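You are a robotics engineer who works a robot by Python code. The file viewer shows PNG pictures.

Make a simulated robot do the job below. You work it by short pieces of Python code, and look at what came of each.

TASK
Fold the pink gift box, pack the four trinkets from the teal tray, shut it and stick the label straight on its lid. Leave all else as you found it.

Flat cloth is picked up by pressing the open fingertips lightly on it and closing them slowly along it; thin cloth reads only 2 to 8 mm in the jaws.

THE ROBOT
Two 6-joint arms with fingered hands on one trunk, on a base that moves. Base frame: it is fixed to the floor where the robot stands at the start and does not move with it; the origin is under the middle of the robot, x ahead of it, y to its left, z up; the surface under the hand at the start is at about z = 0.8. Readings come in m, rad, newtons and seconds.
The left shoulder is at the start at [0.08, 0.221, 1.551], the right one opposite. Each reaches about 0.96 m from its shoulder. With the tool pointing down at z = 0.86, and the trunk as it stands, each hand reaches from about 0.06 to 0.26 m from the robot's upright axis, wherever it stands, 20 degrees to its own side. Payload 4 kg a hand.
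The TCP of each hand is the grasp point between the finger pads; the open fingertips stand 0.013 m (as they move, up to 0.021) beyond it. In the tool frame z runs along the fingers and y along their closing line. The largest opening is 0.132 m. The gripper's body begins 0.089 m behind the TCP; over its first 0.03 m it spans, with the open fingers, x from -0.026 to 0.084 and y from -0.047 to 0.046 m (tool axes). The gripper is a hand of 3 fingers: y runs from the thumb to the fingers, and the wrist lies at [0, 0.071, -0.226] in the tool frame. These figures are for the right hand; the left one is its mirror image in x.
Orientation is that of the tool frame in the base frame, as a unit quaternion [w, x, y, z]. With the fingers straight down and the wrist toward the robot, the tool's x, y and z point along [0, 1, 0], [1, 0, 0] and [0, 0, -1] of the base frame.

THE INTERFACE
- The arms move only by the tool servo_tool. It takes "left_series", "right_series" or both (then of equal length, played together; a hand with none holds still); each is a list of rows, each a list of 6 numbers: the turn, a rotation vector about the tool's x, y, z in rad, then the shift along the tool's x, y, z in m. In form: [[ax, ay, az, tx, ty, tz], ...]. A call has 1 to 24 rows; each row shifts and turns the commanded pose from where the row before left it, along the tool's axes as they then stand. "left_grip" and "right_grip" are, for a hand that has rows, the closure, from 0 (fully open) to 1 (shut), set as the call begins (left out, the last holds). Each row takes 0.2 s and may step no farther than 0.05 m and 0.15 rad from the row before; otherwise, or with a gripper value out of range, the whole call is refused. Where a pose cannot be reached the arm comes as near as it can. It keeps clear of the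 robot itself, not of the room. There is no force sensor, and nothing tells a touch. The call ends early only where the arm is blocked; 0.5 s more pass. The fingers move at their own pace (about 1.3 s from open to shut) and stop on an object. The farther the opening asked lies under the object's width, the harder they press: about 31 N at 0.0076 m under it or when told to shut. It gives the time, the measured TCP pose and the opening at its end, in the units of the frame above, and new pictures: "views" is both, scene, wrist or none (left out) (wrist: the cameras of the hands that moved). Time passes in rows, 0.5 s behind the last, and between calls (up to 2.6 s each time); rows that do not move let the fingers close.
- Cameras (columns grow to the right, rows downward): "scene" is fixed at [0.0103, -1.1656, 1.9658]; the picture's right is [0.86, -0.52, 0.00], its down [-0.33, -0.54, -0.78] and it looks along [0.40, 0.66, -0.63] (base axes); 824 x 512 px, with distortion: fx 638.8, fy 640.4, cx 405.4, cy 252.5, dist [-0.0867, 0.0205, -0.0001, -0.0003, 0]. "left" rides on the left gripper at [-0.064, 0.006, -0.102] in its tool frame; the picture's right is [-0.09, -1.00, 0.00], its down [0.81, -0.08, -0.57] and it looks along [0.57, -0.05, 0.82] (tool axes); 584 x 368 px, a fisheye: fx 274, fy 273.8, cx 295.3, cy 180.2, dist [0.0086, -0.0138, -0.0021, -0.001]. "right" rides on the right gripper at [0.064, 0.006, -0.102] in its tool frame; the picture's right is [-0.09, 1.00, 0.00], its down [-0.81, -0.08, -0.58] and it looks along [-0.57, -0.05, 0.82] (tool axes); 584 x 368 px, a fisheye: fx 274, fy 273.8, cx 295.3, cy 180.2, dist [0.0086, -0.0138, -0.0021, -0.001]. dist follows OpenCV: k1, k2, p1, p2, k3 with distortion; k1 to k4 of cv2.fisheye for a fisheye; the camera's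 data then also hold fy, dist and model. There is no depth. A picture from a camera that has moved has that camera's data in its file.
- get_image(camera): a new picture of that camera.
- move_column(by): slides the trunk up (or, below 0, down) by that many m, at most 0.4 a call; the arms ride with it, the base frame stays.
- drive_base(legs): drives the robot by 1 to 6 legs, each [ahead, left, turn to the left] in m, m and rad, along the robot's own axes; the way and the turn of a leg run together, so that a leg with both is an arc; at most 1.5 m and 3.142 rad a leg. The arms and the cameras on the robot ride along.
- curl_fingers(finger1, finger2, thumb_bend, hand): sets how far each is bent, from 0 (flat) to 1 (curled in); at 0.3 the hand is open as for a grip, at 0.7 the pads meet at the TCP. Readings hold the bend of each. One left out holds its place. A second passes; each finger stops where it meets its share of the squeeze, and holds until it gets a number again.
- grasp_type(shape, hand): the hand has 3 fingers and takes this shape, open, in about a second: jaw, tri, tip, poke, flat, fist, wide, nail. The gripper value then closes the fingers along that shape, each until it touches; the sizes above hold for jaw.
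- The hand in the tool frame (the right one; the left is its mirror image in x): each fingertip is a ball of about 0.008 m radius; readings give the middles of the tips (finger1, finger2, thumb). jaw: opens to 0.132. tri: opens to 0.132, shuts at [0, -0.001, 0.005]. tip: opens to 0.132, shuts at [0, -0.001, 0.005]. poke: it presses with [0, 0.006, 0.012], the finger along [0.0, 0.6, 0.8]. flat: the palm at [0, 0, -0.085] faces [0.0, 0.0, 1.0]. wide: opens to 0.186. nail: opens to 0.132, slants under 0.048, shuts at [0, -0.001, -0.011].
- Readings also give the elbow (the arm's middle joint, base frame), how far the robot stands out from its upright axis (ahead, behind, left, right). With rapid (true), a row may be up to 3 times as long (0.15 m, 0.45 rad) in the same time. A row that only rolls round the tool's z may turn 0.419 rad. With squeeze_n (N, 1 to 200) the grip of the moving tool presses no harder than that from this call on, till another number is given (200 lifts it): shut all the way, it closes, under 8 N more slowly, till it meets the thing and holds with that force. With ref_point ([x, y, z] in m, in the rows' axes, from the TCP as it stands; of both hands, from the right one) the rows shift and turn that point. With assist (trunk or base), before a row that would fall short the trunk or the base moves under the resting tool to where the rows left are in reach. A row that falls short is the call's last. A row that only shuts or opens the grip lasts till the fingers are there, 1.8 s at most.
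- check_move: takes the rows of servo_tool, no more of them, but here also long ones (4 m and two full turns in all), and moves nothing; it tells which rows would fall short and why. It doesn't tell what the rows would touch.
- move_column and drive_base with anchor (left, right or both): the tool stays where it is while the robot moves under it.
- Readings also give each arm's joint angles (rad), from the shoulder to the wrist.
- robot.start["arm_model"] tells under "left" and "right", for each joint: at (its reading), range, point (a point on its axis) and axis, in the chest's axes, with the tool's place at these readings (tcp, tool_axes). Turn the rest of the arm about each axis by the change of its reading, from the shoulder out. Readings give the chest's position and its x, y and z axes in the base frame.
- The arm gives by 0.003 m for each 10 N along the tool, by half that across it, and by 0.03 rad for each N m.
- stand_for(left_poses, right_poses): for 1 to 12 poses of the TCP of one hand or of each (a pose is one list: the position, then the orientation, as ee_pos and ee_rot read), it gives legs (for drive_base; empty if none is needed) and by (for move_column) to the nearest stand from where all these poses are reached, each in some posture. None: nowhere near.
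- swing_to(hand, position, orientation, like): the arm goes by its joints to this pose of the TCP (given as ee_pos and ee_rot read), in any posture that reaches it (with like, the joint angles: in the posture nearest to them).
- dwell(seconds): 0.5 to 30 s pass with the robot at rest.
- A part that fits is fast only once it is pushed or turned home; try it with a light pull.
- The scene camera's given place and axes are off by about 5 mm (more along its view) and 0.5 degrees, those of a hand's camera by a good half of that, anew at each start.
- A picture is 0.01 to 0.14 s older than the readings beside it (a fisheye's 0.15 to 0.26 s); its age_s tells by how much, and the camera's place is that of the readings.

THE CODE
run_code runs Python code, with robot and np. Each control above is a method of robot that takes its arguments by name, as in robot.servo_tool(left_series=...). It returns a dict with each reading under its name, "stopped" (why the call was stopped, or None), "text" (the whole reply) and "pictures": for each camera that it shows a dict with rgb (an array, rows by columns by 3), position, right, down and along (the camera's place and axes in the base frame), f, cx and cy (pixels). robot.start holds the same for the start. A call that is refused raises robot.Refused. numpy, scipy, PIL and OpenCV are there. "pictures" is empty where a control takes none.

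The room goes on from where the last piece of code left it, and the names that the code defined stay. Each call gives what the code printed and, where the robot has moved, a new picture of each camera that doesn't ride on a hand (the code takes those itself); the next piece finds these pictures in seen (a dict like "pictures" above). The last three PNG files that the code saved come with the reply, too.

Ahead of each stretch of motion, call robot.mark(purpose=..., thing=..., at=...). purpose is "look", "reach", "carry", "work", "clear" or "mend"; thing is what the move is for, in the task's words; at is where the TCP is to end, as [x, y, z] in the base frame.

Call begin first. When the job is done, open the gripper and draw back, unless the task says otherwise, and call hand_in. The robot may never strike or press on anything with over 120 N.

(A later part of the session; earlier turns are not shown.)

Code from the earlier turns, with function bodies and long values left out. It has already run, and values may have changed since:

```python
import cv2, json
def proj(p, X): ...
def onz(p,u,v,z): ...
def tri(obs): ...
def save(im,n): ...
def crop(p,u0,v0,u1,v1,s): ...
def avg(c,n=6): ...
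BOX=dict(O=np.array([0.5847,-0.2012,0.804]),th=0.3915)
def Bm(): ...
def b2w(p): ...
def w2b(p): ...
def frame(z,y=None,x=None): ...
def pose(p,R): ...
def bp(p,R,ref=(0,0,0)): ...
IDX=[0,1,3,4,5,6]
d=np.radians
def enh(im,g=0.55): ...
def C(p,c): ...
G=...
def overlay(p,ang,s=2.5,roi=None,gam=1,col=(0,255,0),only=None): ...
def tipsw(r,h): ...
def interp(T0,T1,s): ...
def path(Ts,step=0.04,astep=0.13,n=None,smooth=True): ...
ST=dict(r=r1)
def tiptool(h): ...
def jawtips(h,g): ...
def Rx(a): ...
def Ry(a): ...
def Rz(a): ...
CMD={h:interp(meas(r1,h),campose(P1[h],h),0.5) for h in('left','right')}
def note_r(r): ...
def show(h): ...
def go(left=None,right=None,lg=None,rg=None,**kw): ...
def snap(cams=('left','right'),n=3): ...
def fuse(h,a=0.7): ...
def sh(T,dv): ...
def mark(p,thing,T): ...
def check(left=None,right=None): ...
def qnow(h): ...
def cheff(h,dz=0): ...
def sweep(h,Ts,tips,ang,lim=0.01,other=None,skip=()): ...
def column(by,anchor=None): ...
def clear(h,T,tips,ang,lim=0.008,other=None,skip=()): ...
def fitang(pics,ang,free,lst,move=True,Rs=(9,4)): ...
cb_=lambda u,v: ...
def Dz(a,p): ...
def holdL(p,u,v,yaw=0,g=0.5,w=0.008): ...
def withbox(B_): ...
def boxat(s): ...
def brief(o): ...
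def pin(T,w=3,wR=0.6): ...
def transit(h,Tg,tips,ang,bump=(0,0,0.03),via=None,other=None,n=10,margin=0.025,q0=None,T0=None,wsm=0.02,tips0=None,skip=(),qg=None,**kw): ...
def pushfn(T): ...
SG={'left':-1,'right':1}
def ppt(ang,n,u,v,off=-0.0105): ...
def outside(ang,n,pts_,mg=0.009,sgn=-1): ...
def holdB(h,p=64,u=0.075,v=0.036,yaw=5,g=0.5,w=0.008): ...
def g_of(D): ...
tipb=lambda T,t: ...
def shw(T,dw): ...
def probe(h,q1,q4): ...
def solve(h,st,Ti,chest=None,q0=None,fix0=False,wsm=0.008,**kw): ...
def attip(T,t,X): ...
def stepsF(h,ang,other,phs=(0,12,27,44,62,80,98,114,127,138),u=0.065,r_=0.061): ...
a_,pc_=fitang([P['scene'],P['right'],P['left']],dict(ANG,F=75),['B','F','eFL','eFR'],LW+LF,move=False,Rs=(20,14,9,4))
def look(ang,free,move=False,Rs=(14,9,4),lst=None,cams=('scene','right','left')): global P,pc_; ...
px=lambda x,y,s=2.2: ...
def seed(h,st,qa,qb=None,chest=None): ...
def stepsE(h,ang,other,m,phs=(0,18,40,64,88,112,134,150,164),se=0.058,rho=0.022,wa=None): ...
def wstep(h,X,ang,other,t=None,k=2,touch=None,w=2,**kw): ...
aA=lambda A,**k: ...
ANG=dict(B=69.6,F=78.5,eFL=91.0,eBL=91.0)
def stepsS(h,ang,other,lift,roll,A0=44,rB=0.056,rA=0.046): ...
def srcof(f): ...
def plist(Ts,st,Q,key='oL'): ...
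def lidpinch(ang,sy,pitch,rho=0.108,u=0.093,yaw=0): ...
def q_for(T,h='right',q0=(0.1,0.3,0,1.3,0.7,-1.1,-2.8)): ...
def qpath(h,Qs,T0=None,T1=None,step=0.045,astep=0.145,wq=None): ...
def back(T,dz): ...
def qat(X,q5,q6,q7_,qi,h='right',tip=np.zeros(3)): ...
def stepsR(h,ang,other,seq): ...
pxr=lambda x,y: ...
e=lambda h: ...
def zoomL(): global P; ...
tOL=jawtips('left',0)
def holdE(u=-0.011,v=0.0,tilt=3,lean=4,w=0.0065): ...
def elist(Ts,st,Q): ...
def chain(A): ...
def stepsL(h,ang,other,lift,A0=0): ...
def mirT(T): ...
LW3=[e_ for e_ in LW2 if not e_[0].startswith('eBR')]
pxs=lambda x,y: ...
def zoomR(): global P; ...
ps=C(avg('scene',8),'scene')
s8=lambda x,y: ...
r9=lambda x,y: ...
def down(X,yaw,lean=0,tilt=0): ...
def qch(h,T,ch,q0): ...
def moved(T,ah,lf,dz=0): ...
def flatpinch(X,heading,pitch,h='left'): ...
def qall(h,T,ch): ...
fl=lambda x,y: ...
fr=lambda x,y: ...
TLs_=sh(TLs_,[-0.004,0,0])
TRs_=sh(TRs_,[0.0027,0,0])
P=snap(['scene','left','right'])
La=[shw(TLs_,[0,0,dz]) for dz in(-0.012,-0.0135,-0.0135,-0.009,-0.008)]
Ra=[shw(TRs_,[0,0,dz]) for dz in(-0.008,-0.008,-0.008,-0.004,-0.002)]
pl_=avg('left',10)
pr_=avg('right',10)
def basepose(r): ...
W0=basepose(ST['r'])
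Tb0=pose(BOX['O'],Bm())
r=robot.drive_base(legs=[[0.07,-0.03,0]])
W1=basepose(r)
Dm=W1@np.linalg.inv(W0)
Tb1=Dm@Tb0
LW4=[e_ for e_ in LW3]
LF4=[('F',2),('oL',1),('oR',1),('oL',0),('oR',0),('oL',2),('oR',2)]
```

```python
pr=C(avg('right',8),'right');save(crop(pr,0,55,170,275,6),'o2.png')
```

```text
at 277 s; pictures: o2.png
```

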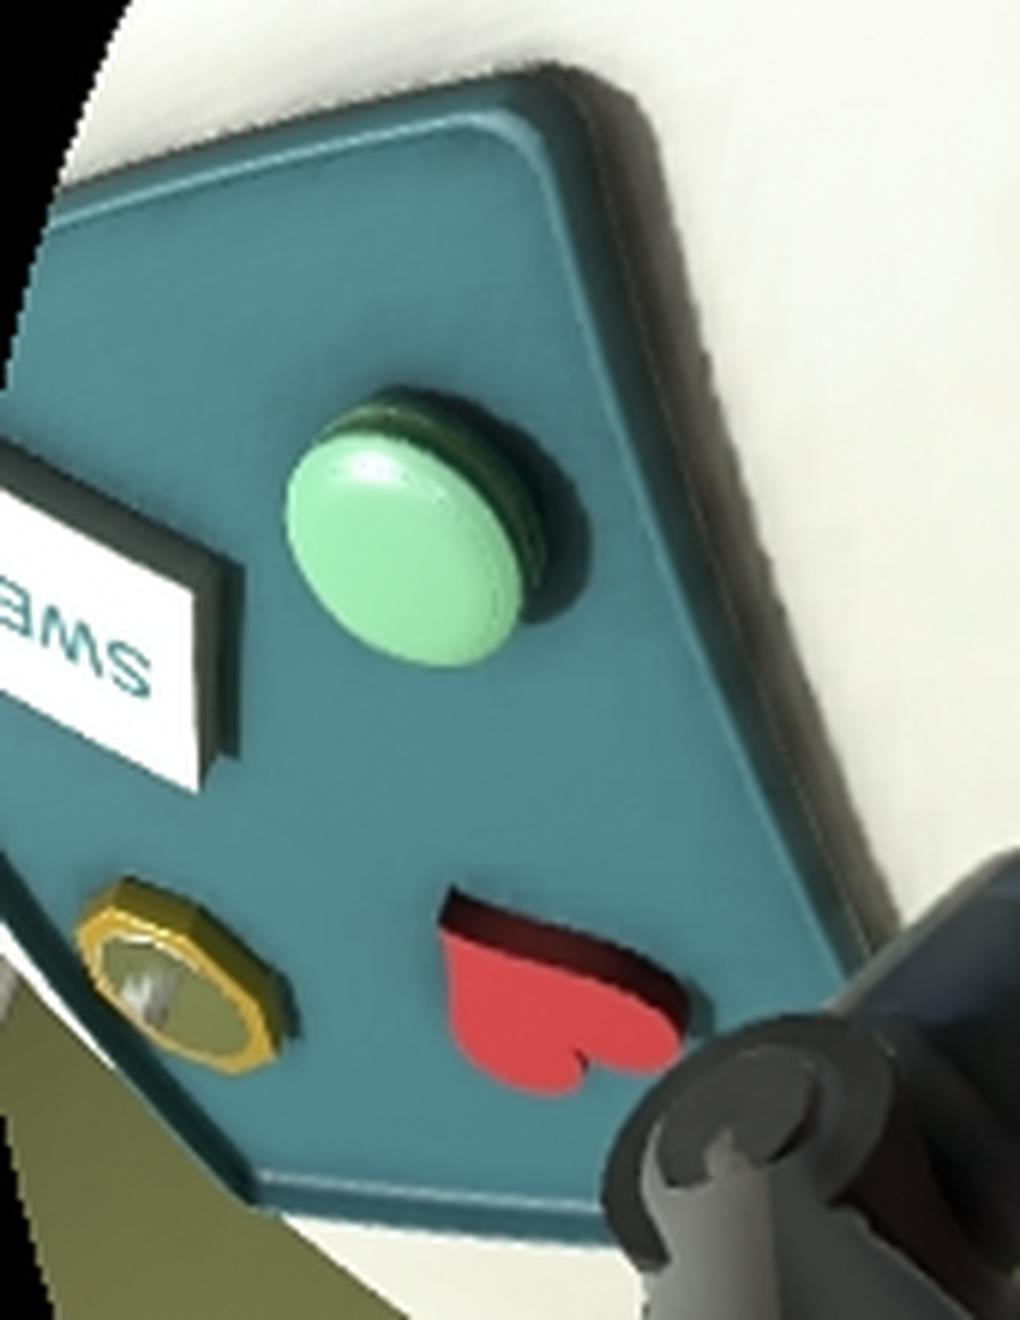

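```python
r6=lambda x,y:((x+.5)/6-.5,(y+.5)/6-.5+55)
for n_,a1,a2 in(('sweet TL top',s8(435,538),r6(192,592)),('sweet TR top',s8(622,552),r6(197,792)),('heart tip top',s8(645,395),r6(440,925)),('heart tip bot',s8(643,415),r6(453,888)),('heart notch',s8(728,305),r6(578,1048)),('macaron',s8(323,412),r6(405,548)),('mirror',s8(930,612),r6(175,1000))):
    X,e_=tri([(ps,*a1),(pr,*a2)]);print(n_,X.round(4),np.round(e_,4))
print('rim',[onz(pr,*r6(*p),0.814).round(4) for p in((545,170),(640,500),(850,980),(440,112),(100,205))],[onz(ps,*s8(*p),0.814).round(4) for p in((130,370),(400,245),(130,470),(300,715))])
HT=np.array([onz(ps,*s8(*p),0.8135) for p in((645,395),(624,290),(668,253),(728,305),(775,305),(810,352),(770,392),(800,378),(800,322))]);print(HT.round(4))
SW=np.array([onz(ps,*s8(*p),0.8142) for p in((435,538),(622,552),(638,806),(442,798))]);print(SW.mean(0))
ya=d(149);ey=np.array([np.cos(ya),np.sin(ya)]);ex=np.array([np.sin(ya),-np.cos(ya)])
print(((HT[:,:2]-HT[0,:2])@np.stack([ex,ey],1)).round(4))
```

```text
sweet TL top [ 0.6205 -0.573   0.8153] [0.0015 0.0015]
sweet TR top [ 0.6606 -0.6029  0.8147] [0.0017 0.0017]
heart tip top [ 0.6987 -0.5665  0.8141] [0.0009 0.0009]
heart tip bot [ 0.6989 -0.5671  0.8057] [0.0009 0.0009]
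heart notch [ 0.7371 -0.556   0.8141] [0.0002 0.0002]
macaron [ 0.619  -0.5249  0.8165] [0.0009 0.0009]
mirror [ 0.7185 -0.6612  0.8135] [0.002 0.002]
rim [array([ 0.5736, -0.483 ,  0.814 ]), array([ 0.6198, -0.4862,  0.814 ]), array([ 0.7191, -0.4902,  0.814 ]), array([ 0.5636, -0.495 ,  0.814 ]), array([ 0.5607, -0.5575,  0.814 ])] [array([ 0.5829, -0.4841,  0.814 ]), array([ 0.6729, -0.4897,  0.814 ]), array([ 0.5633, -0.5112,  0.814 ]), array([ 0.5555, -0.5974,  0.814 ])]
[[ 0.698  -0.5667  0.8135]
 [ 0.7165 -0.5358  0.8135]
 [ 0.7355 -0.5324  0.8135]
 [ 0.7378 -0.5555  0.8135]
 [ 0.749  -0.5627  0.8135]
 [ 0.7464 -0.5803  0.8135]
 [ 0.7279 -0.5846  0.8135]
 [ 0.7381 -0.5855  0.8135]
 [ 0.751  -0.5709  0.8135]]
[ 0.6154 -0.6198  0.8142]
[[ 0.      0.    ]
 [ 0.0361  0.0001]
 [ 0.0487 -0.0144]
 [ 0.0301 -0.0283]
 [ 0.0297 -0.0416]
 [ 0.0133 -0.0484]
 [ 0.0001 -0.0348]
 [ 0.0045 -0.044 ]
 [ 0.0236 -0.0475]]
at 277 s; pictures: none, as the robot has not moved
```

```python
thb=lambda:np.degrees(BOX['th'])
ITEM={'sweet':dict(X=(0.6160,-0.6198),yaw=143.5,wd=0.050,z=0.8150,to=(0.038,0.020),nm='SWEET box trinket',lean=3),
      'heart':dict(X=(0.7283,-0.5642),yaw=149,wd=0.049,z=0.8148,to=(-0.038,0.020),nm='red heart trinket',lean=3),
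      'mirror':dict(X=(0.718,-0.6614),yaw=105,wd=0.053,z=0.8142,to=(-0.037,-0.034),nm='gold mirror trinket',lean=0),
      'mac':dict(X=(0.6187,-0.525),yaw=160,wd=0.041,z=0.8150,to=(0.038,-0.043),nm='green macaron trinket',lean=0)}
def gpose(it): return down([*it['X'],it['z']],it['yaw'],it['lean'])
def ppose(it): return down(b2w([*it['to'],it['z']-0.8059+0.001]),thb()+90,it['lean'])
for k,it in ITEM.items():
    Tg,Tp=gpose(it),ppose(it);tp=jawtips('right',g_of(it['wd']+0.016+0.016));tq=jawtips('right',g_of(it['wd']+0.016+0.009))
    print(k,q_for(Tg,'right',[0.2,0.2,1.5,-0.3,-1.1,-2.5])[0].round(2),q_for(Tp,'right',[-0.3,0.3,1.4,-0.7,-1.7,-1.4])[0].round(2),(Bm().T@Tp[:3,2]).round(2),brief(clear('right',Tg,tp,ANG,0.02)),'|',brief(clear('right',Tp,tq,ANG,0.02)))
def holdF(h,u,tilt=15,w=0.045,yaw=0):
    X=ppt(ANG,'F',u,-G['b']-w,-0.0012);return bp(X,Rz(yaw)@Rx(tilt)@frame([0,0,-1],y=[0,1,0]),[0,0,0.005])
TFh=holdF('left',-0.055);print(q_for(TFh,'left',[-0.3,0.3,1.4,-0.5,-1.8,-0.2]))
TLpark=bp([-0.29,-0.08,0.13],Rz(45)@Ry(-20)@frame([0,0,-1],y=[1,0,0]));print(q_for(TLpark,'left',qnow('left')),w2b(TLpark[:3,:3]@[0,0.071,-0.226]+TLpark[:3,3]),brief(clear('left',TLpark,tOL,ANG,0.05)))
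```

```text
sweet [ 0.28  0.12  1.59 -0.38 -1.12 -2.61] [-0.51  0.49  1.08 -0.59 -1.95 -1.14] [-0.   -0.05 -1.  ] table:f2_tip=2@None tray:f2_tip=-8@None | base:f2_tip=1@None lid:cuff=-5@None tuck:cuff=-9@None eBR:th_1=10@None oR:th_1=16@None sR:th_1=11@None iR:th_1=9@None table:f2_tip=3@None
heart [ 0.16  0.42  1.18 -0.42 -1.03 -2.52] [-0.62  0.66  0.78 -0.53 -1.91 -0.97] [-0.   -0.05 -1.  ] table:f2_tip=2@None tray:f2_tip=-8@None | base:f2_tip=1@None lid:cuff=-5@None tuck:cuff=-8@None eFL:f1_1=20@None eBL:f2_1=11@None oL:f1_1=17@None sL:f1_1=13@None iL:f1_1=11@None wL:cuff=-2@None table:f2_tip=3@None
mirror [ 0.29  0.53  1.   -0.66 -1.27 -1.87] [-0.7   0.46  1.11 -0.55 -2.03 -0.95] [ 0.  0. -1.] table:f1_tip=2@None tray:f1_tip=-8@None | base:f1_tip=1@None eFL:f1_1=12@None oL:f1_1=18@None sL:f1_1=13@None iL:f1_1=11@None table:f1_tip=3@None
mac [ 0.12  0.07  1.66 -0.26 -1.08 -2.73] [-0.6   0.29  1.37 -0.61 -2.05 -1.1 ] [ 0.  0. -1.] table:f1_tip=3@None tray:f1_tip=-7@None | base:f1_tip=2@None F:f1_2=14@None eFR:th_1=11@None oR:th_1=17@None sR:th_1=13@None iR:th_1=10@None table:f1_tip=4@None
(array([-0.3492,  0.063 ,  1.8133,  0.1748, -2.2822,  0.3669]), np.float64(3.1933953693268652e-12))
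(array([ 0.279 ,  0.1047,  1.9957, -0.3774, -2.2202, -1.3437]), np.float64(8.928302541733046e-10)) [-0.2975 -0.0875  0.3667] clear
at 277 s; pictures: none, as the robot has not moved
```

```python
for k in ITEM: ITEM[k]['lean']=-4;ITEM[k]['pl']=-8;ITEM[k]['pyaw']=90
ITEM['mirror'].update(lean=-3,pl=-6,pyaw=100);ITEM['mac'].update(lean=-3,pl=-7,pyaw=100)
def ppose(it,up=0.002): return down(b2w([*it['to'],it['z']-0.8059+up]),thb()+it['pyaw'],it['pl'])
for k,it in ITEM.items():
    Tg,Tp=gpose(it),ppose(it);tp=jawtips('right',g_of(it['wd']+0.016+0.016));tq=jawtips('right',g_of(it['wd']+0.016+0.009))
    print(k,q_for(Tg,'right',[0.2,0.2,1.5,-0.3,-1.1,-2.5])[0].round(2),q_for(Tp,'right',[-0.3,0.3,1.4,-0.7,-1.7,-1.4])[0].round(2),q_for(shw(Tp,[0,0,0.1]),'right',[-0.3,0.3,1.4,-0.7,-1.7,-1.4])[0].round(2),'|',brief(clear('right',Tp,tq,ANG,0.016)))
def holdF(h,u,tilt=0,w=0.045,yaw=0,side=0):
    X=ppt(ANG,'F',u,-G['b']-w,-0.0012);return bp(X,Rz(yaw)@Ry(side)@Rx(tilt)@frame([0,0,-1],y=[0,-1,0]),[0,0,0.005])
for h,u_ in(('left',-0.055),('right',0.055)):
  for side in(0,15,30):
    T=holdF(h,u_,side=side*SG[h]);print(h,side,q_for(T,h,[-0.3,0.0,1.8,0,-1.3,-2.7])[0].round(2),w2b(T[:3,:3]@[0,0.071,-0.226]+T[:3,3]).round(3),brief(clear(h,T,jawtips(h,1),ANG,0.016)))
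```

```text
sweet [ 0.34  0.09  1.63 -0.25 -1.06 -2.64] [-0.56  0.37  1.26 -0.67 -1.9  -1.04] [-0.56  0.39  1.52 -0.75 -2.11 -1.24] | base:f1_tip=1@None eBR:th_1=11@None oR:th_1=16@None sR:th_1=11@None iR:th_1=9@None table:f1_tip=3@None
heart [ 0.21  0.38  1.24 -0.3  -0.98 -2.56] [-0.67  0.52  1.02 -0.62 -1.9  -0.89] [-0.67  0.52  1.31 -0.7  -2.13 -1.09] | base:f1_tip=1@None eFL:f1_1=14@None eBL:f2_1=12@None sL:f2_1=12@None iL:f1_1=11@None table:f1_tip=3@None
mirror [ 0.3   0.49  1.06 -0.64 -1.25 -1.86] [-0.74  0.37  1.26 -0.65 -1.92 -1.06] [-0.73  0.39  1.51 -0.74 -2.14 -1.26] | base:f1_tip=1@None F:f1_0=10@None eFL:f2_1=12@None sL:f2_1=12@None iL:f2_1=11@None table:f1_tip=3@None
mac [ 0.15  0.06  1.67 -0.2  -1.05 -2.75] [-0.64  0.19  1.51 -0.69 -1.91 -1.18] [-0.64  0.24  1.74 -0.78 -2.12 -1.38] | base:f1_tip=2@None F:f1_0=0@None eFR:th_1=11@None sR:th_1=12@None iR:th_1=10@None table:f1_tip=4@None
left 0 [-0.42 -0.14  2.   -0.23 -1.19 -2.77] [-0.055 -0.153  0.276] F:th_tip=0@None
left 15 [-0.24 -0.19  2.02  0.11 -1.09 -2.88] [-0.115 -0.153  0.268] F:th_tip=0@None
left 30 [-0.06 -0.21  1.96  0.48 -1.04 -3.04] [-0.17  -0.153  0.245] F:th_tip=0@None
right 0 [-0.58 -0.08  1.93 -0.41 -1.28 -2.5 ] [ 0.055 -0.153  0.276] F:th_tip=0@None
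right 15 [-0.43 -0.17  1.99 -0.14 -1.1  -2.54] [ 0.115 -0.153  0.268] F:th_tip=0@None
right 30 [-0.26 -0.23  1.98  0.21 -0.92 -2.68] [ 0.17  -0.153  0.245] F:th_tip=0@None
at 277 s; pictures: none, as the robot has not moved
```

```python
ITEM['mac'].update(to=(0.038,-0.0405),pl=-4,pyaw=90,lean=-2);ITEM['mirror'].update(pl=-4,pyaw=92,lean=-2);ITEM['sweet'].update(to=(0.038,0.023));ITEM['heart'].update(to=(-0.038,0.020))
chU=cheff('right',0.06)
def hoverp(it,dl=-6): return down(b2w([*it['to'],0.10]),thb()+it['pyaw']+3,it['pl']+dl)
for k,it in ITEM.items():
    Tg,Tp=gpose(it),ppose(it);tq=jawtips('right',g_of(it['wd']+0.016+0.009))
    print(k,qch('right',Tg,chU,[0.2,0.2,1.5,-0.3,-1.1,-2.5])[0].round(2),qch('right',Tp,chU,[-0.3,0.3,1.4,-0.7,-1.7,-1.4])[0].round(2),qch('right',hoverp(it),chU,[-0.3,0.3,1.4,-0.7,-1.7,-1.4])[0].round(2),'|',brief(clear('right',Tp,tq,ANG,0.016)))
chUL=cheff('left',0.06)
print(qch('left',holdF('left',-0.055),chUL,[-0.3,0.0,1.8,0,-1.3,-2.7])[0].round(2))
TLpark=bp([-0.30,-0.07,0.15],Rz(-45)@frame([0,0,-1],y=[1,0,0]));print(qch('left',TLpark,chUL,qnow('left')[IDX])[0].round(2),w2b(TLpark[:3,:3]@[0,0.071,-0.226]+TLpark[:3,3]),brief(clear('left',TLpark,tOL,ANG,0.06)))
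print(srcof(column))
```

```text
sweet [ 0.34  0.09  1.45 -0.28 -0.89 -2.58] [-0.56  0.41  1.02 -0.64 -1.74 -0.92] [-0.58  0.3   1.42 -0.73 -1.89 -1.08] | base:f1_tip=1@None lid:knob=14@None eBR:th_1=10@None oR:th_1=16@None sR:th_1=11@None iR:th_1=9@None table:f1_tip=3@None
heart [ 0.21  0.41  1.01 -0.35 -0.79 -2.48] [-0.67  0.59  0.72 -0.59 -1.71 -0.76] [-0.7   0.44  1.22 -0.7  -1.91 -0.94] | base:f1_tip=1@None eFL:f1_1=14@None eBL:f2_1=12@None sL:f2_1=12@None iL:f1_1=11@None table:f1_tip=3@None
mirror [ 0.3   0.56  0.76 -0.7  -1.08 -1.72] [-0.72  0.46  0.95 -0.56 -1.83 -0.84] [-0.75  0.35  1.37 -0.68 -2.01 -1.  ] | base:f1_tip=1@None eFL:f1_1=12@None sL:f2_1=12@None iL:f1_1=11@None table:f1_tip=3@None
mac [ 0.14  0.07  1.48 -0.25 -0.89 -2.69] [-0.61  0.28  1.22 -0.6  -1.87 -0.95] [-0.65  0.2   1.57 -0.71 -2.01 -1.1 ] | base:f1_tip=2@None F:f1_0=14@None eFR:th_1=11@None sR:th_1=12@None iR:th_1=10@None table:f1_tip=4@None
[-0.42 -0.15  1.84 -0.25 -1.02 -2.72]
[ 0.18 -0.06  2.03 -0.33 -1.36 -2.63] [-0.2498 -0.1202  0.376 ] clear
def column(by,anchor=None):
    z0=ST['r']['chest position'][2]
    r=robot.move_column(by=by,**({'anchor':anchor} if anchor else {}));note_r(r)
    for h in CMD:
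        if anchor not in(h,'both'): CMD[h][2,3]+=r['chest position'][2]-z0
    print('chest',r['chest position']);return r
at 277 s; pictures: none, as the robot has not moved
```

```python
def hoverp(it): return down(b2w([it['to'][0]+0.002,it['to'][1]-0.004,0.10]),thb()+it['pyaw']+12,-14)
mark('clear','pink gift box',shw(CMD['right'],[0,0,0.06]))
r=column(0.06);fuse('left',0.8);fuse('right',0.8)
it=ITEM['sweet'];Tg=gpose(it);Th=back(Tg,0.055)
Ra=path([CMD['right'],shw(interp(CMD['right'],Th,0.55),[0,0,0.02]),Th],step=0.04,astep=0.13)
La=path([CMD['left'],TLpark],step=0.03,astep=0.13)
print(len(Ra),len(La),brief(sweep('right',Ra,jawtips('right',0.5),ANG,0.03)),'|',brief(sweep('left',La,tOL,ANG,0.03)))
check(left=La+[La[-1]]*(len(Ra)-len(La)),right=Ra+[Ra[-1]]*(len(La)-len(Ra)))
```

```text
chest [0.0343, -0.2968, 1.4634]
fuse left [-2.5  0.9  0.9]
fuse right [ 0.9 -3.1 -1.1]
7 7 clear | clear
every row is in reach
left fingertips at the last pose, as now bent (base frame): [[0.401, 0.036, 0.951], [0.419, 0.02, 0.951], [0.507, 0.142, 0.952]]
right fingertips at the last pose, as now bent (base frame): [[0.581, -0.612, 0.869], [0.596, -0.594, 0.871], [0.642, -0.643, 0.871]]
at 279 s; pictures: scene
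```

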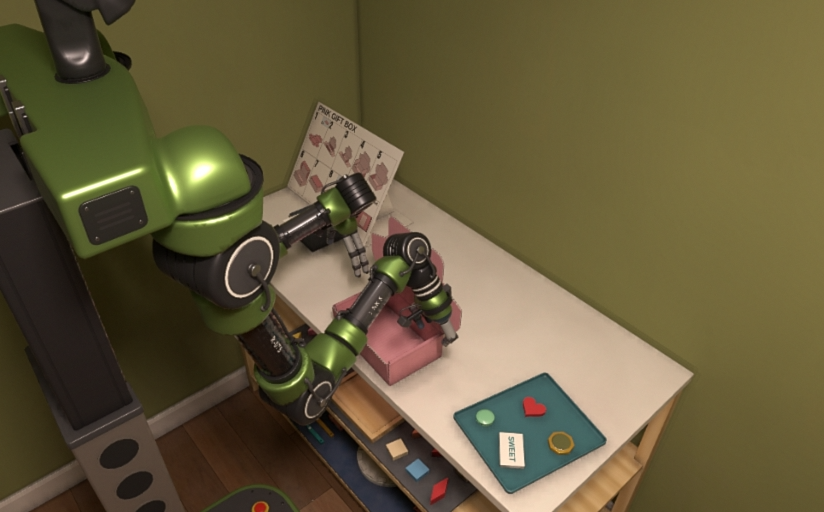

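```python
gopen=lambda it,ex=0.016:g_of(it['wd']+0.016+ex)
mark('reach',it['nm'],Tg)
r=go(left=La,right=Ra,rg=gopen(it))
pr=C(avg('right',6),'right');ps=C(avg('scene',4),'scene')
def marks(p,it,s=2.2,extra=()):
    im=crop(p,0,0,584,368,s);Tg=gpose(it);tp=jawtips('right',g_of(it['wd']+0.016))
    for X in list(tp@Tg[:3,:3].T+Tg[:3,3]):
        m=proj(p,np.array([X+0.008*np.array([np.cos(a),np.sin(a),0]) for a in np.linspace(0,2*np.pi,25)]));cv2.polylines(im,[((m+.5)*s*8-4).astype(np.int32)],False,(255,255,0),1,cv2.LINE_AA,3)
    for V in extra:
        m=proj(p,np.vstack([V,V[:1]]));cv2.polylines(im,[((m+.5)*s*8-4).astype(np.int32)],False,(255,0,255),1,cv2.LINE_AA,3)
    return im
save(marks(pr,it,extra=[SW,HT[[0,1,2,3,4,8,5,7,6]]]),'o2.png')
```

```text
left t 281.2 tcp [-0.3011 -0.0697  0.1508] err mm [-1.1  0.3  0.8] deg [ 0.2 -0.1  0.1] gap 0.1313 q [ 0.16 -0.07  2.03 -0.36 -1.36 -2.6 ] 
   tips tool [[-11.9, 74.1, 5.4], [12.8, 74.0, 5.4], [-0.4, -75.6, 4.7]] box [[-257.0, -130.4, 145.3], [-239.6, -112.8, 145.3], [-354.9, -16.5, 146.2]]
right t 281.2 tcp [0.4189 0.0267 0.0692] err mm [0.7 1.1 0.2] deg [-0.3  0.1  0.2] gap 0.0644 q [ 0.35  0.09  1.61 -0.24 -1.05 -2.65] 
   tips tool [[11.6, 40.1, 5.9], [-12.1, 40.0, 5.1], [0.0, -40.3, 3.6]] box [[400.9, -10.9, 62.8], [383.2, 4.7, 65.2], [445.2, 57.2, 65.4]]
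at 281 s; pictures: scene, o2.png
```

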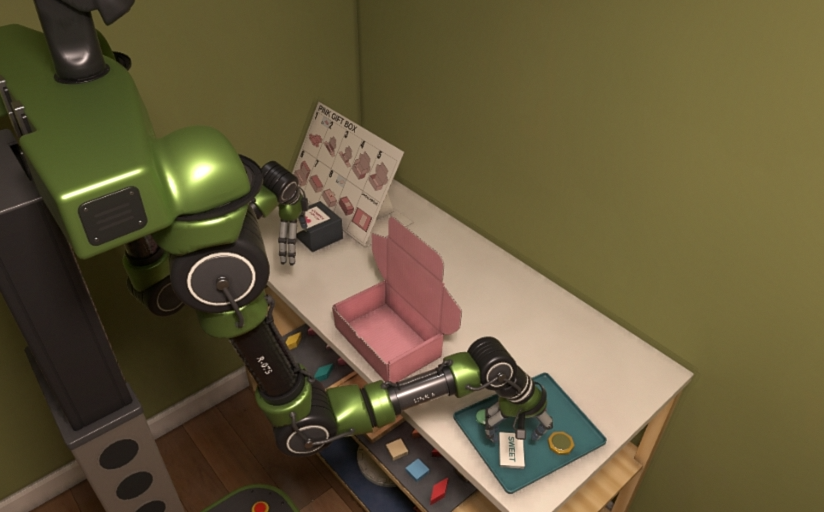

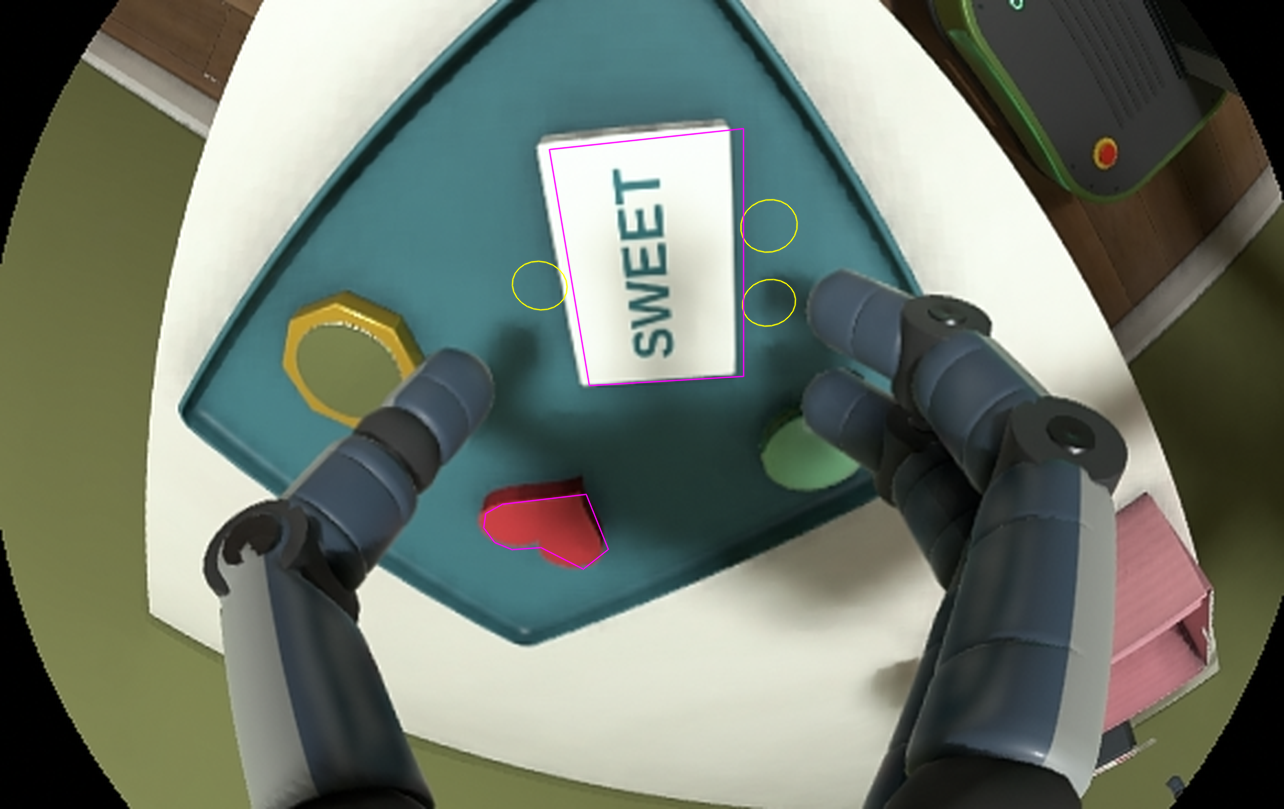

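```python
LF5=[('F',2),('oL',1),('oR',1),('oL',2),('oR',2),('base',0),('base',1)]
a_,_=fitang([ps],ANG,['B','F'],LW4+LF5,move=True,Rs=(6,3))
Tg=gpose(it)@pose([0,-0.0025,0],np.eye(3))
def descend(Tg): 
    T0=CMD['right'];return [interp(T0,Tg,s) for s in(0.45,0.8,0.95,1)]
mark('reach',it['nm'],Tg)
r=go(right=descend(Tg))
r=go(right=[Tg],rg=1.0,squeeze_n=8)
print(tipsw(r,'right').round(4))
save(crop(avg('right',2),0,0,584,368,2.0),'o2.png');save(overlay(ps,a_,3.5,(300,200,480,400)),'l.png')
```

```text
box [ 0.5587 -0.2028  0.8059] 4.63 {'B': 88.6, 'F': 85.4, 'eFL': 90.0, 'eBL': 90.0, 'oL': 88.0, 'sL': 90.0, 'iL': 91.0, 'eBR': 90.0, 'eFR': 90.0, 'oR': 88.0, 'sR': 90.0, 'iR': 91.0} [218]
right t 282.5 tcp [0.4206 0.0267 0.0137] err mm [-1.5  1.6 -0.4] deg [-0.3  0.1  0.1] gap 0.0644 q [ 0.34  0.11  1.43 -0.28 -0.89 -2.58] 
   tips tool [[11.6, 40.1, 5.9], [-12.1, 40.0, 5.1], [0.0, -40.3, 3.6]] box [[402.6, -10.9, 7.3], [384.9, 4.7, 9.7], [446.9, 57.2, 9.9]]
right t 284.0 tcp [0.4206 0.0266 0.0136] err mm [-1.5  1.5 -0.5] deg [-0.3  0.1  0.1] gap 0.0464 q [ 0.34  0.11  1.43 -0.28 -0.89 -2.58] 
   tips tool [[11.1, 31.0, 4.8], [-11.9, 31.2, 5.2], [0.5, -31.3, 4.7]] box [[408.3, -3.8, 8.2], [390.8, 11.1, 9.4], [441.3, 50.1, 8.7]]
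[[ 0.5879 -0.6101  0.8141]
 [ 0.6013 -0.5915  0.8153]
 [ 0.6442 -0.6386  0.8146]]
at 284 s; pictures: scene, o2.png, l.png
```

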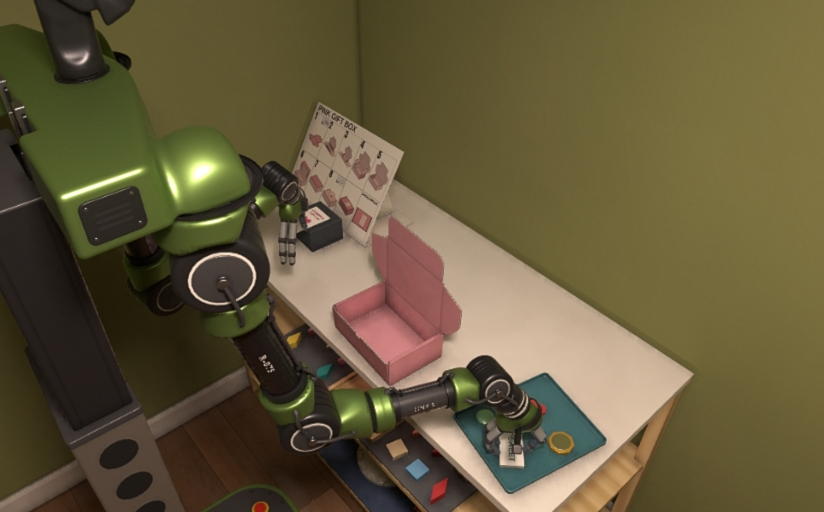

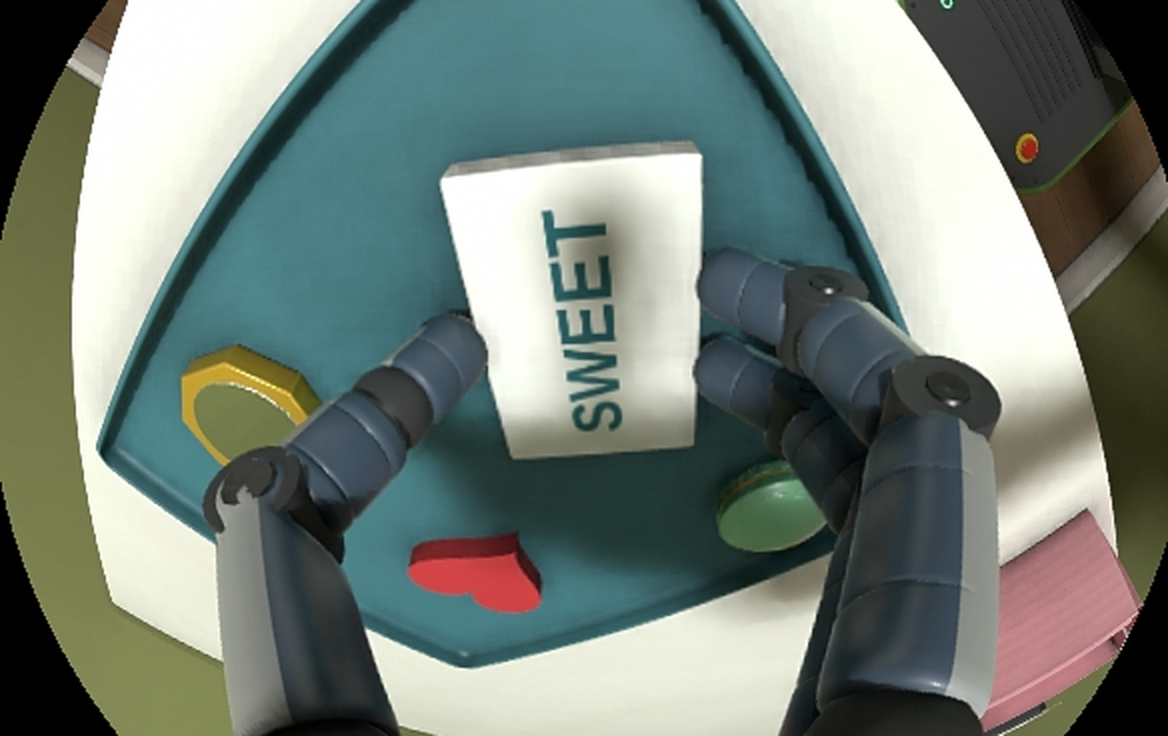

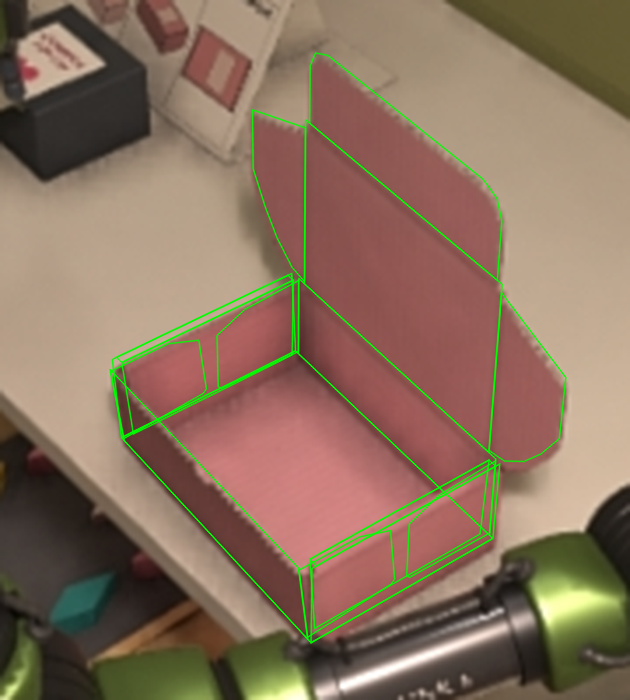

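```python
BOX['O']=np.array([0.5531,-0.2086,0.8059]);BOX['th']=d(4.79)
def carry(it,tips):
    T0=CMD['right'];Th=hoverp(it);p0=w2b(T0[:3,3])
    W1=shw(T0,[0,0,0.035]);W2=interp(T0,Th,0.3);W3=interp(T0,Th,0.72)
    W2[:3,3]=b2w([p0[0]-0.22*(p0[0]-0.19),0.5*p0[1]-0.005 if p0[1]>0.06 else p0[1]-0.01,0.09]);W3[:3,3]=b2w([0.185,min(it['to'][1],0.01)-0.012,0.122])
    Th2=sh(Th,[0,0,0.004]);out=[shw(T0,[0,0,0.006]),shw(T0,[0,0,0.018])]
    out+=path([out[-1],W1,W2,W3,Th2],step=0.038,astep=0.12)
    print(len(out),brief(sweep('right',out[3:],tips,ANG,0.025)));return out
Ra=carry(it,tiptool('right'));check(right=Ra)
mark('carry',it['nm'],ppose(it))
r=go(right=Ra)
a_=look(ANG,['B','F'],move=False,lst=LW4+LF4,Rs=(8,4,3),cams=('scene','right'))
```

```text
13 clear
every row is in reach
right fingertips at the last pose, as now bent (base frame): [[0.555, -0.22, 0.908], [0.578, -0.213, 0.914], [0.584, -0.276, 0.912]]
right t 287.3 tcp [0.0396 0.0173 0.1081] err mm [-0.7 -0.6 -0.8] deg [-0.1  0.  -0.1] gap 0.0297 q [-0.58  0.26  1.5  -0.75 -1.8  -1.22] 
   tips tool [[11.8, 22.3, 4.6], [-11.7, 22.5, 4.9], [0.4, -21.6, 3.7]] box [[19.9, 2.5, 100.8], [15.0, 24.9, 106.2], [60.6, 22.2, 104.4]]
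box [ 0.5531 -0.2086  0.8059] 4.79 {'B': 88.9, 'F': 85.8, 'eFL': 90.0, 'eBL': 90.0, 'oL': 88.0, 'sL': 90.0, 'iL': 91.0, 'eBR': 90.0, 'eFR': 90.0, 'oR': 88.0, 'sR': 90.0, 'iR': 91.0} [131, 31]
at 288 s; pictures: scene, o.png, l.png
```

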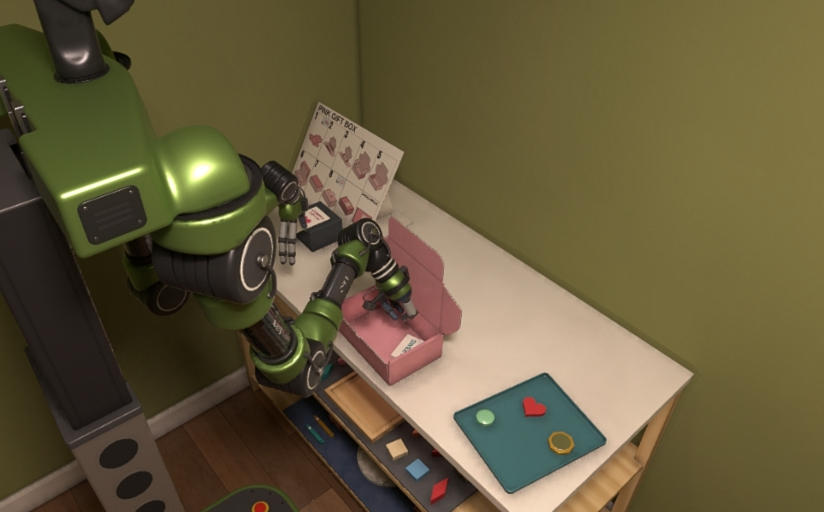

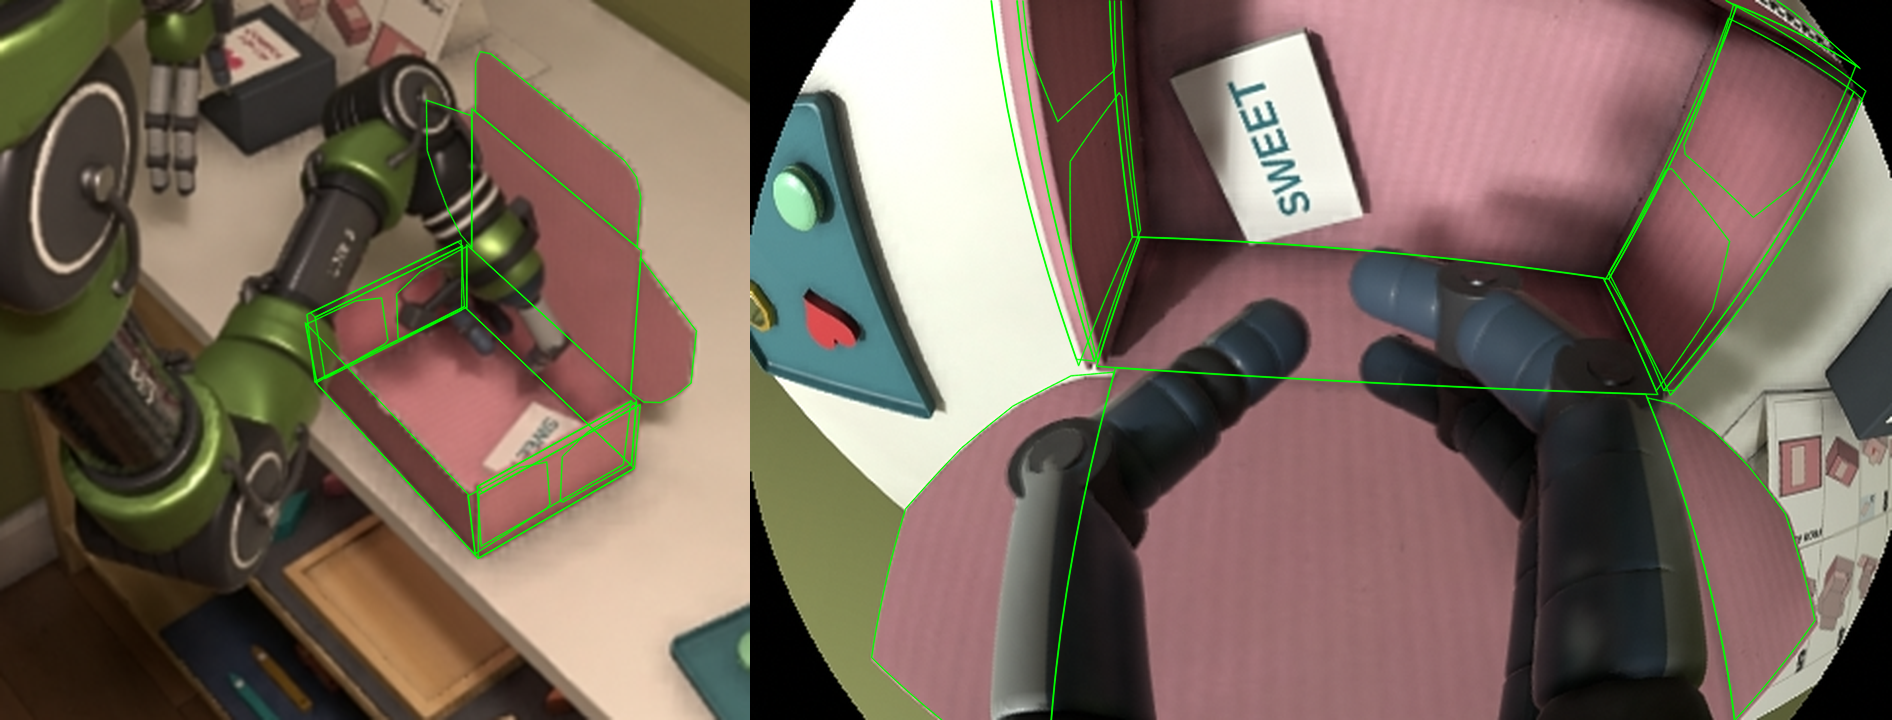

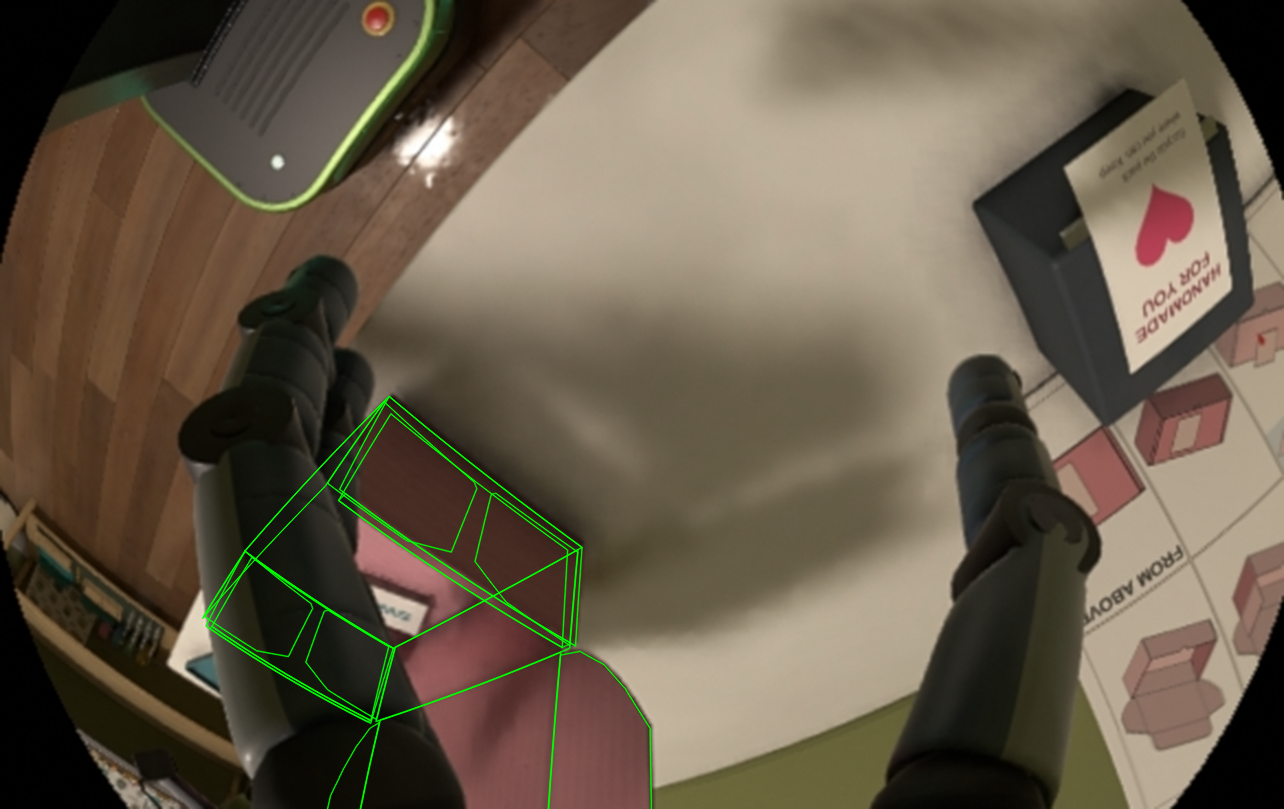

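```python
c_h=b2w([0.4186,0.02705,0.0647]);c_g=np.array([0.6194,-0.6197,0.8147])
p2=dict(pr);p2['position']=pr['position']+(c_g-c_h)
A1=[px(540,148),px(729,127),px(735,374),px(582,385)];A2_=[px(442,182,2),px(703,155,2),px(693,445,2),px(511,459,2)]
Xs=[]
for a1,a2 in zip(A1,A2_):
    X,e_=tri([(pr,*a1),(p2,*a2)]);Xs.append(X);print(X.round(4),np.round(e_,4))
for z_ in(0.810,0.812,0.814,0.816):
    V=np.array([onz(p2,*a,z_) for a in A2_]);V1=np.array([onz(pr,*a,z_) for a in A1]);print(z_,[round(np.linalg.norm(V[i]-V[i-1]),4) for i in range(4)],[round(np.linalg.norm(V1[i]-V1[i-1]),4) for i in range(4)],V.mean(0).round(4),V1.mean(0).round(4))
V=w2b(np.array([onz(pc_['right'],*pxr(*a),0.8145) for a in((1172,78),(1306,32),(1364,213),(1250,243))]));print(V.round(4),V.mean(0))
r=robot.dwell(seconds=0.5) if False else None
```

```text
[ 0.6121 -0.6686  0.8191] [0.0005 0.0005]
[ 0.5742 -0.638   0.8093] [0.0002 0.0002]
[ 0.6224 -0.5735  0.8111] [0.0004 0.0004]
[ 0.6603 -0.606   0.8151] [0.0006 0.0006]
0.81 [np.float64(0.0822), np.float64(0.0515), np.float64(0.082), np.float64(0.0518)] [np.float64(0.0804), np.float64(0.0502), np.float64(0.0816), np.float64(0.0509)] [ 0.6198 -0.6205  0.81  ] [ 0.6186 -0.6203  0.81  ]
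0.812 [np.float64(0.0806), np.float64(0.0505), np.float64(0.0804), np.float64(0.0508)] [np.float64(0.0794), np.float64(0.0496), np.float64(0.0806), np.float64(0.0502)] [ 0.6189 -0.6216  0.812 ] [ 0.618 -0.621  0.812]
0.814 [np.float64(0.0789), np.float64(0.0495), np.float64(0.0788), np.float64(0.0497)] [np.float64(0.0784), np.float64(0.0489), np.float64(0.0796), np.float64(0.0496)] [ 0.6179 -0.6227  0.814 ] [ 0.6173 -0.6218  0.814 ]
0.816 [np.float64(0.0773), np.float64(0.0484), np.float64(0.0772), np.float64(0.0487)] [np.float64(0.0773), np.float64(0.0483), np.float64(0.0785), np.float64(0.0489)] [ 0.6169 -0.6238  0.816 ] [ 0.6166 -0.6226  0.816 ]
[[ 0.0933 -0.0015  0.0086]
 [ 0.0481 -0.0208  0.0086]
 [ 0.0175  0.0516  0.0086]
 [ 0.0633  0.0714  0.0086]] [0.0555 0.0252 0.0086]
at 288 s; pictures: none, as the robot has not moved
```

```python
ITEM['heart'].update(lean=0,z=0.8120,pl=-6,to=(-0.040,0.018));ITEM['mirror'].update(lean=0,z=0.8120,to=(-0.042,-0.035),pl=-3);ITEM['mac'].update(lean=0,z=0.8125,to=(0.031,-0.0425),pl=-3)
def totray(it,up=0.05):
    T0=CMD['right'];Th=back(gpose(it),up);p1=w2b(Th[:3,3]);p0=w2b(T0[:3,3]);Wp=[T0]
    if p0[2]<0.06:
        Wp+=[shw(interp(T0,hoverp(LASTIT),0.45),[0,0,0]),sh(hoverp(LASTIT),[0.004,0,0.002])]
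    W2=interp(Wp[-1],Th,0.35);W2[:3,3]=b2w([0.17,min(p0[1],0.005),0.118]);W3=interp(Wp[-1],Th,0.75);W3[:3,3]=b2w([p1[0]-0.25*(p1[0]-0.17),0.55*p1[1],0.095])
    out=path(Wp+[W2,W3,Th],step=0.042,astep=0.135)
    print(len(out),brief(sweep('right',out,jawtips('right',gopen(it,0.012)),ANG,0.02)));return out
it=ITEM['heart'];Ra=totray(it);check(right=Ra)
mark('reach',it['nm'],gpose(it))
r=go(right=Ra,rg=gopen(it,0.012))
pr=C(avg('right',6),'right')
save(marks(pr,it,extra=[HT[[0,1,2,3,4,8,5,7,6]]]),'o2.png')
```

```text
10 clear
every row is in reach
right fingertips at the last pose, as now bent (base frame): [[0.713, -0.568, 0.862], [0.725, -0.547, 0.862], [0.737, -0.568, 0.863]]
right t 291.2 tcp [0.3701 0.1465 0.0613] err mm [1.1 1.6 0.2] deg [0.3 0.1 0.2] gap 0.06 q [ 0.18  0.41  1.16 -0.38 -0.96 -2.52] 
   tips tool [[12.3, 38.0, 4.7], [-12.4, 38.3, 5.5], [0.1, -39.3, 4.1]] box [[358.0, 108.5, 56.4], [337.7, 122.6, 55.8], [393.1, 178.4, 57.3]]
at 291 s; pictures: scene, o2.png
```

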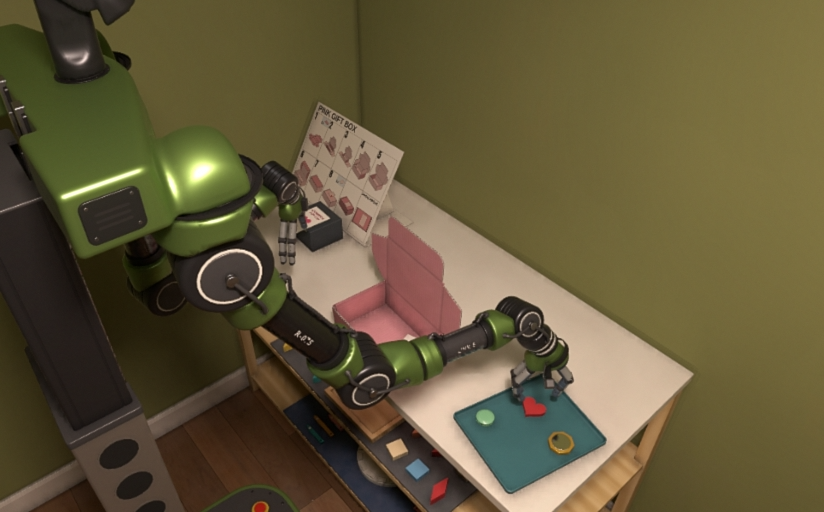

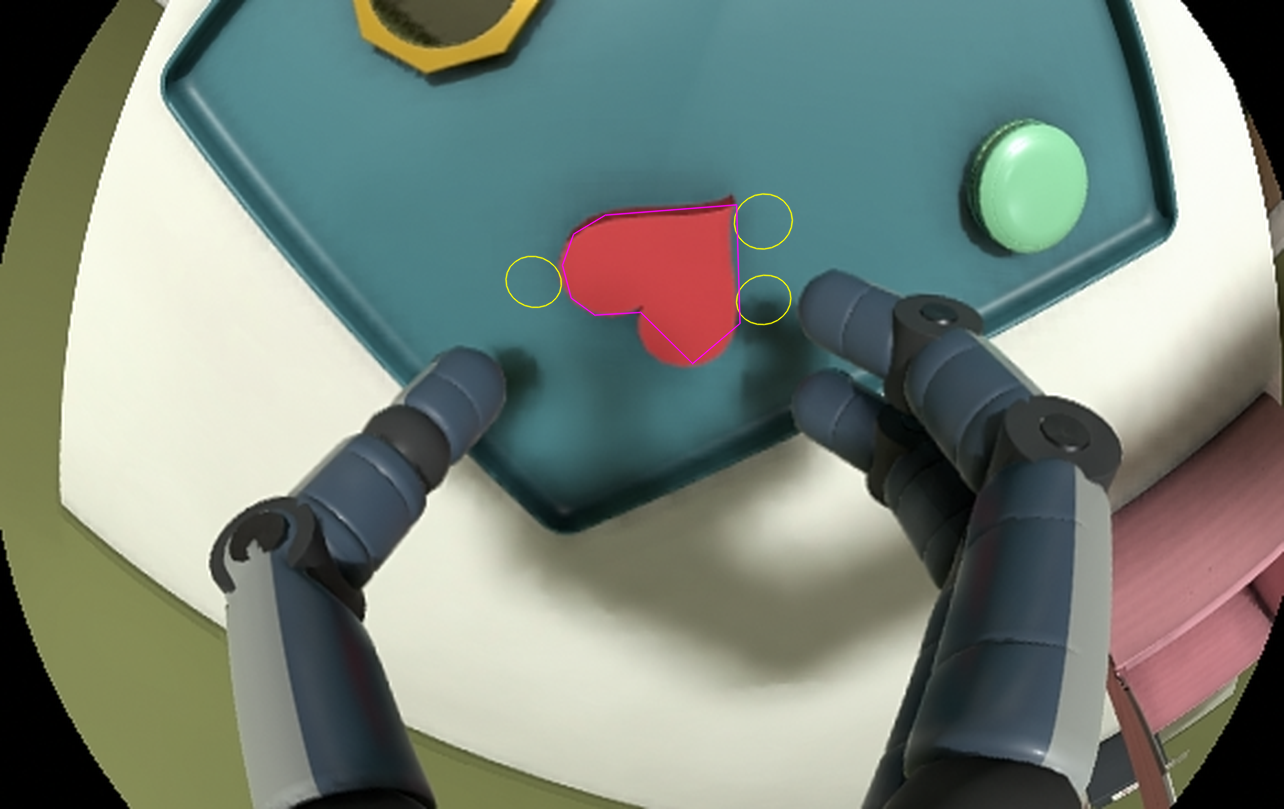

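```python
import inspect
ps=robot.get_image(camera='scene')['pictures']['scene']; pr=robot.get_image(camera='right')['pictures']['right']
import cv2
from PIL import Image
Image.fromarray(cv2.resize(ps['rgb'],None,fx=2,fy=2,interpolation=cv2.INTER_CUBIC)).save('s.png')
Image.fromarray(marks(pr,it)).save('r.png')
show('right')
```

```text
right t 291.2 tcp [0.3701 0.1465 0.0613] err mm [1.1 1.6 0.2] deg [0.3 0.1 0.2] gap 0.06 q [ 0.18  0.41  1.16 -0.38 -0.96 -2.52] 
   tips tool [[12.3, 38.0, 4.7], [-12.4, 38.3, 5.5], [0.1, -39.3, 4.1]] box [[358.0, 108.5, 56.4], [337.7, 122.6, 55.8], [393.1, 178.4, 57.3]]
at 291 s; pictures: s.png, r.png
```

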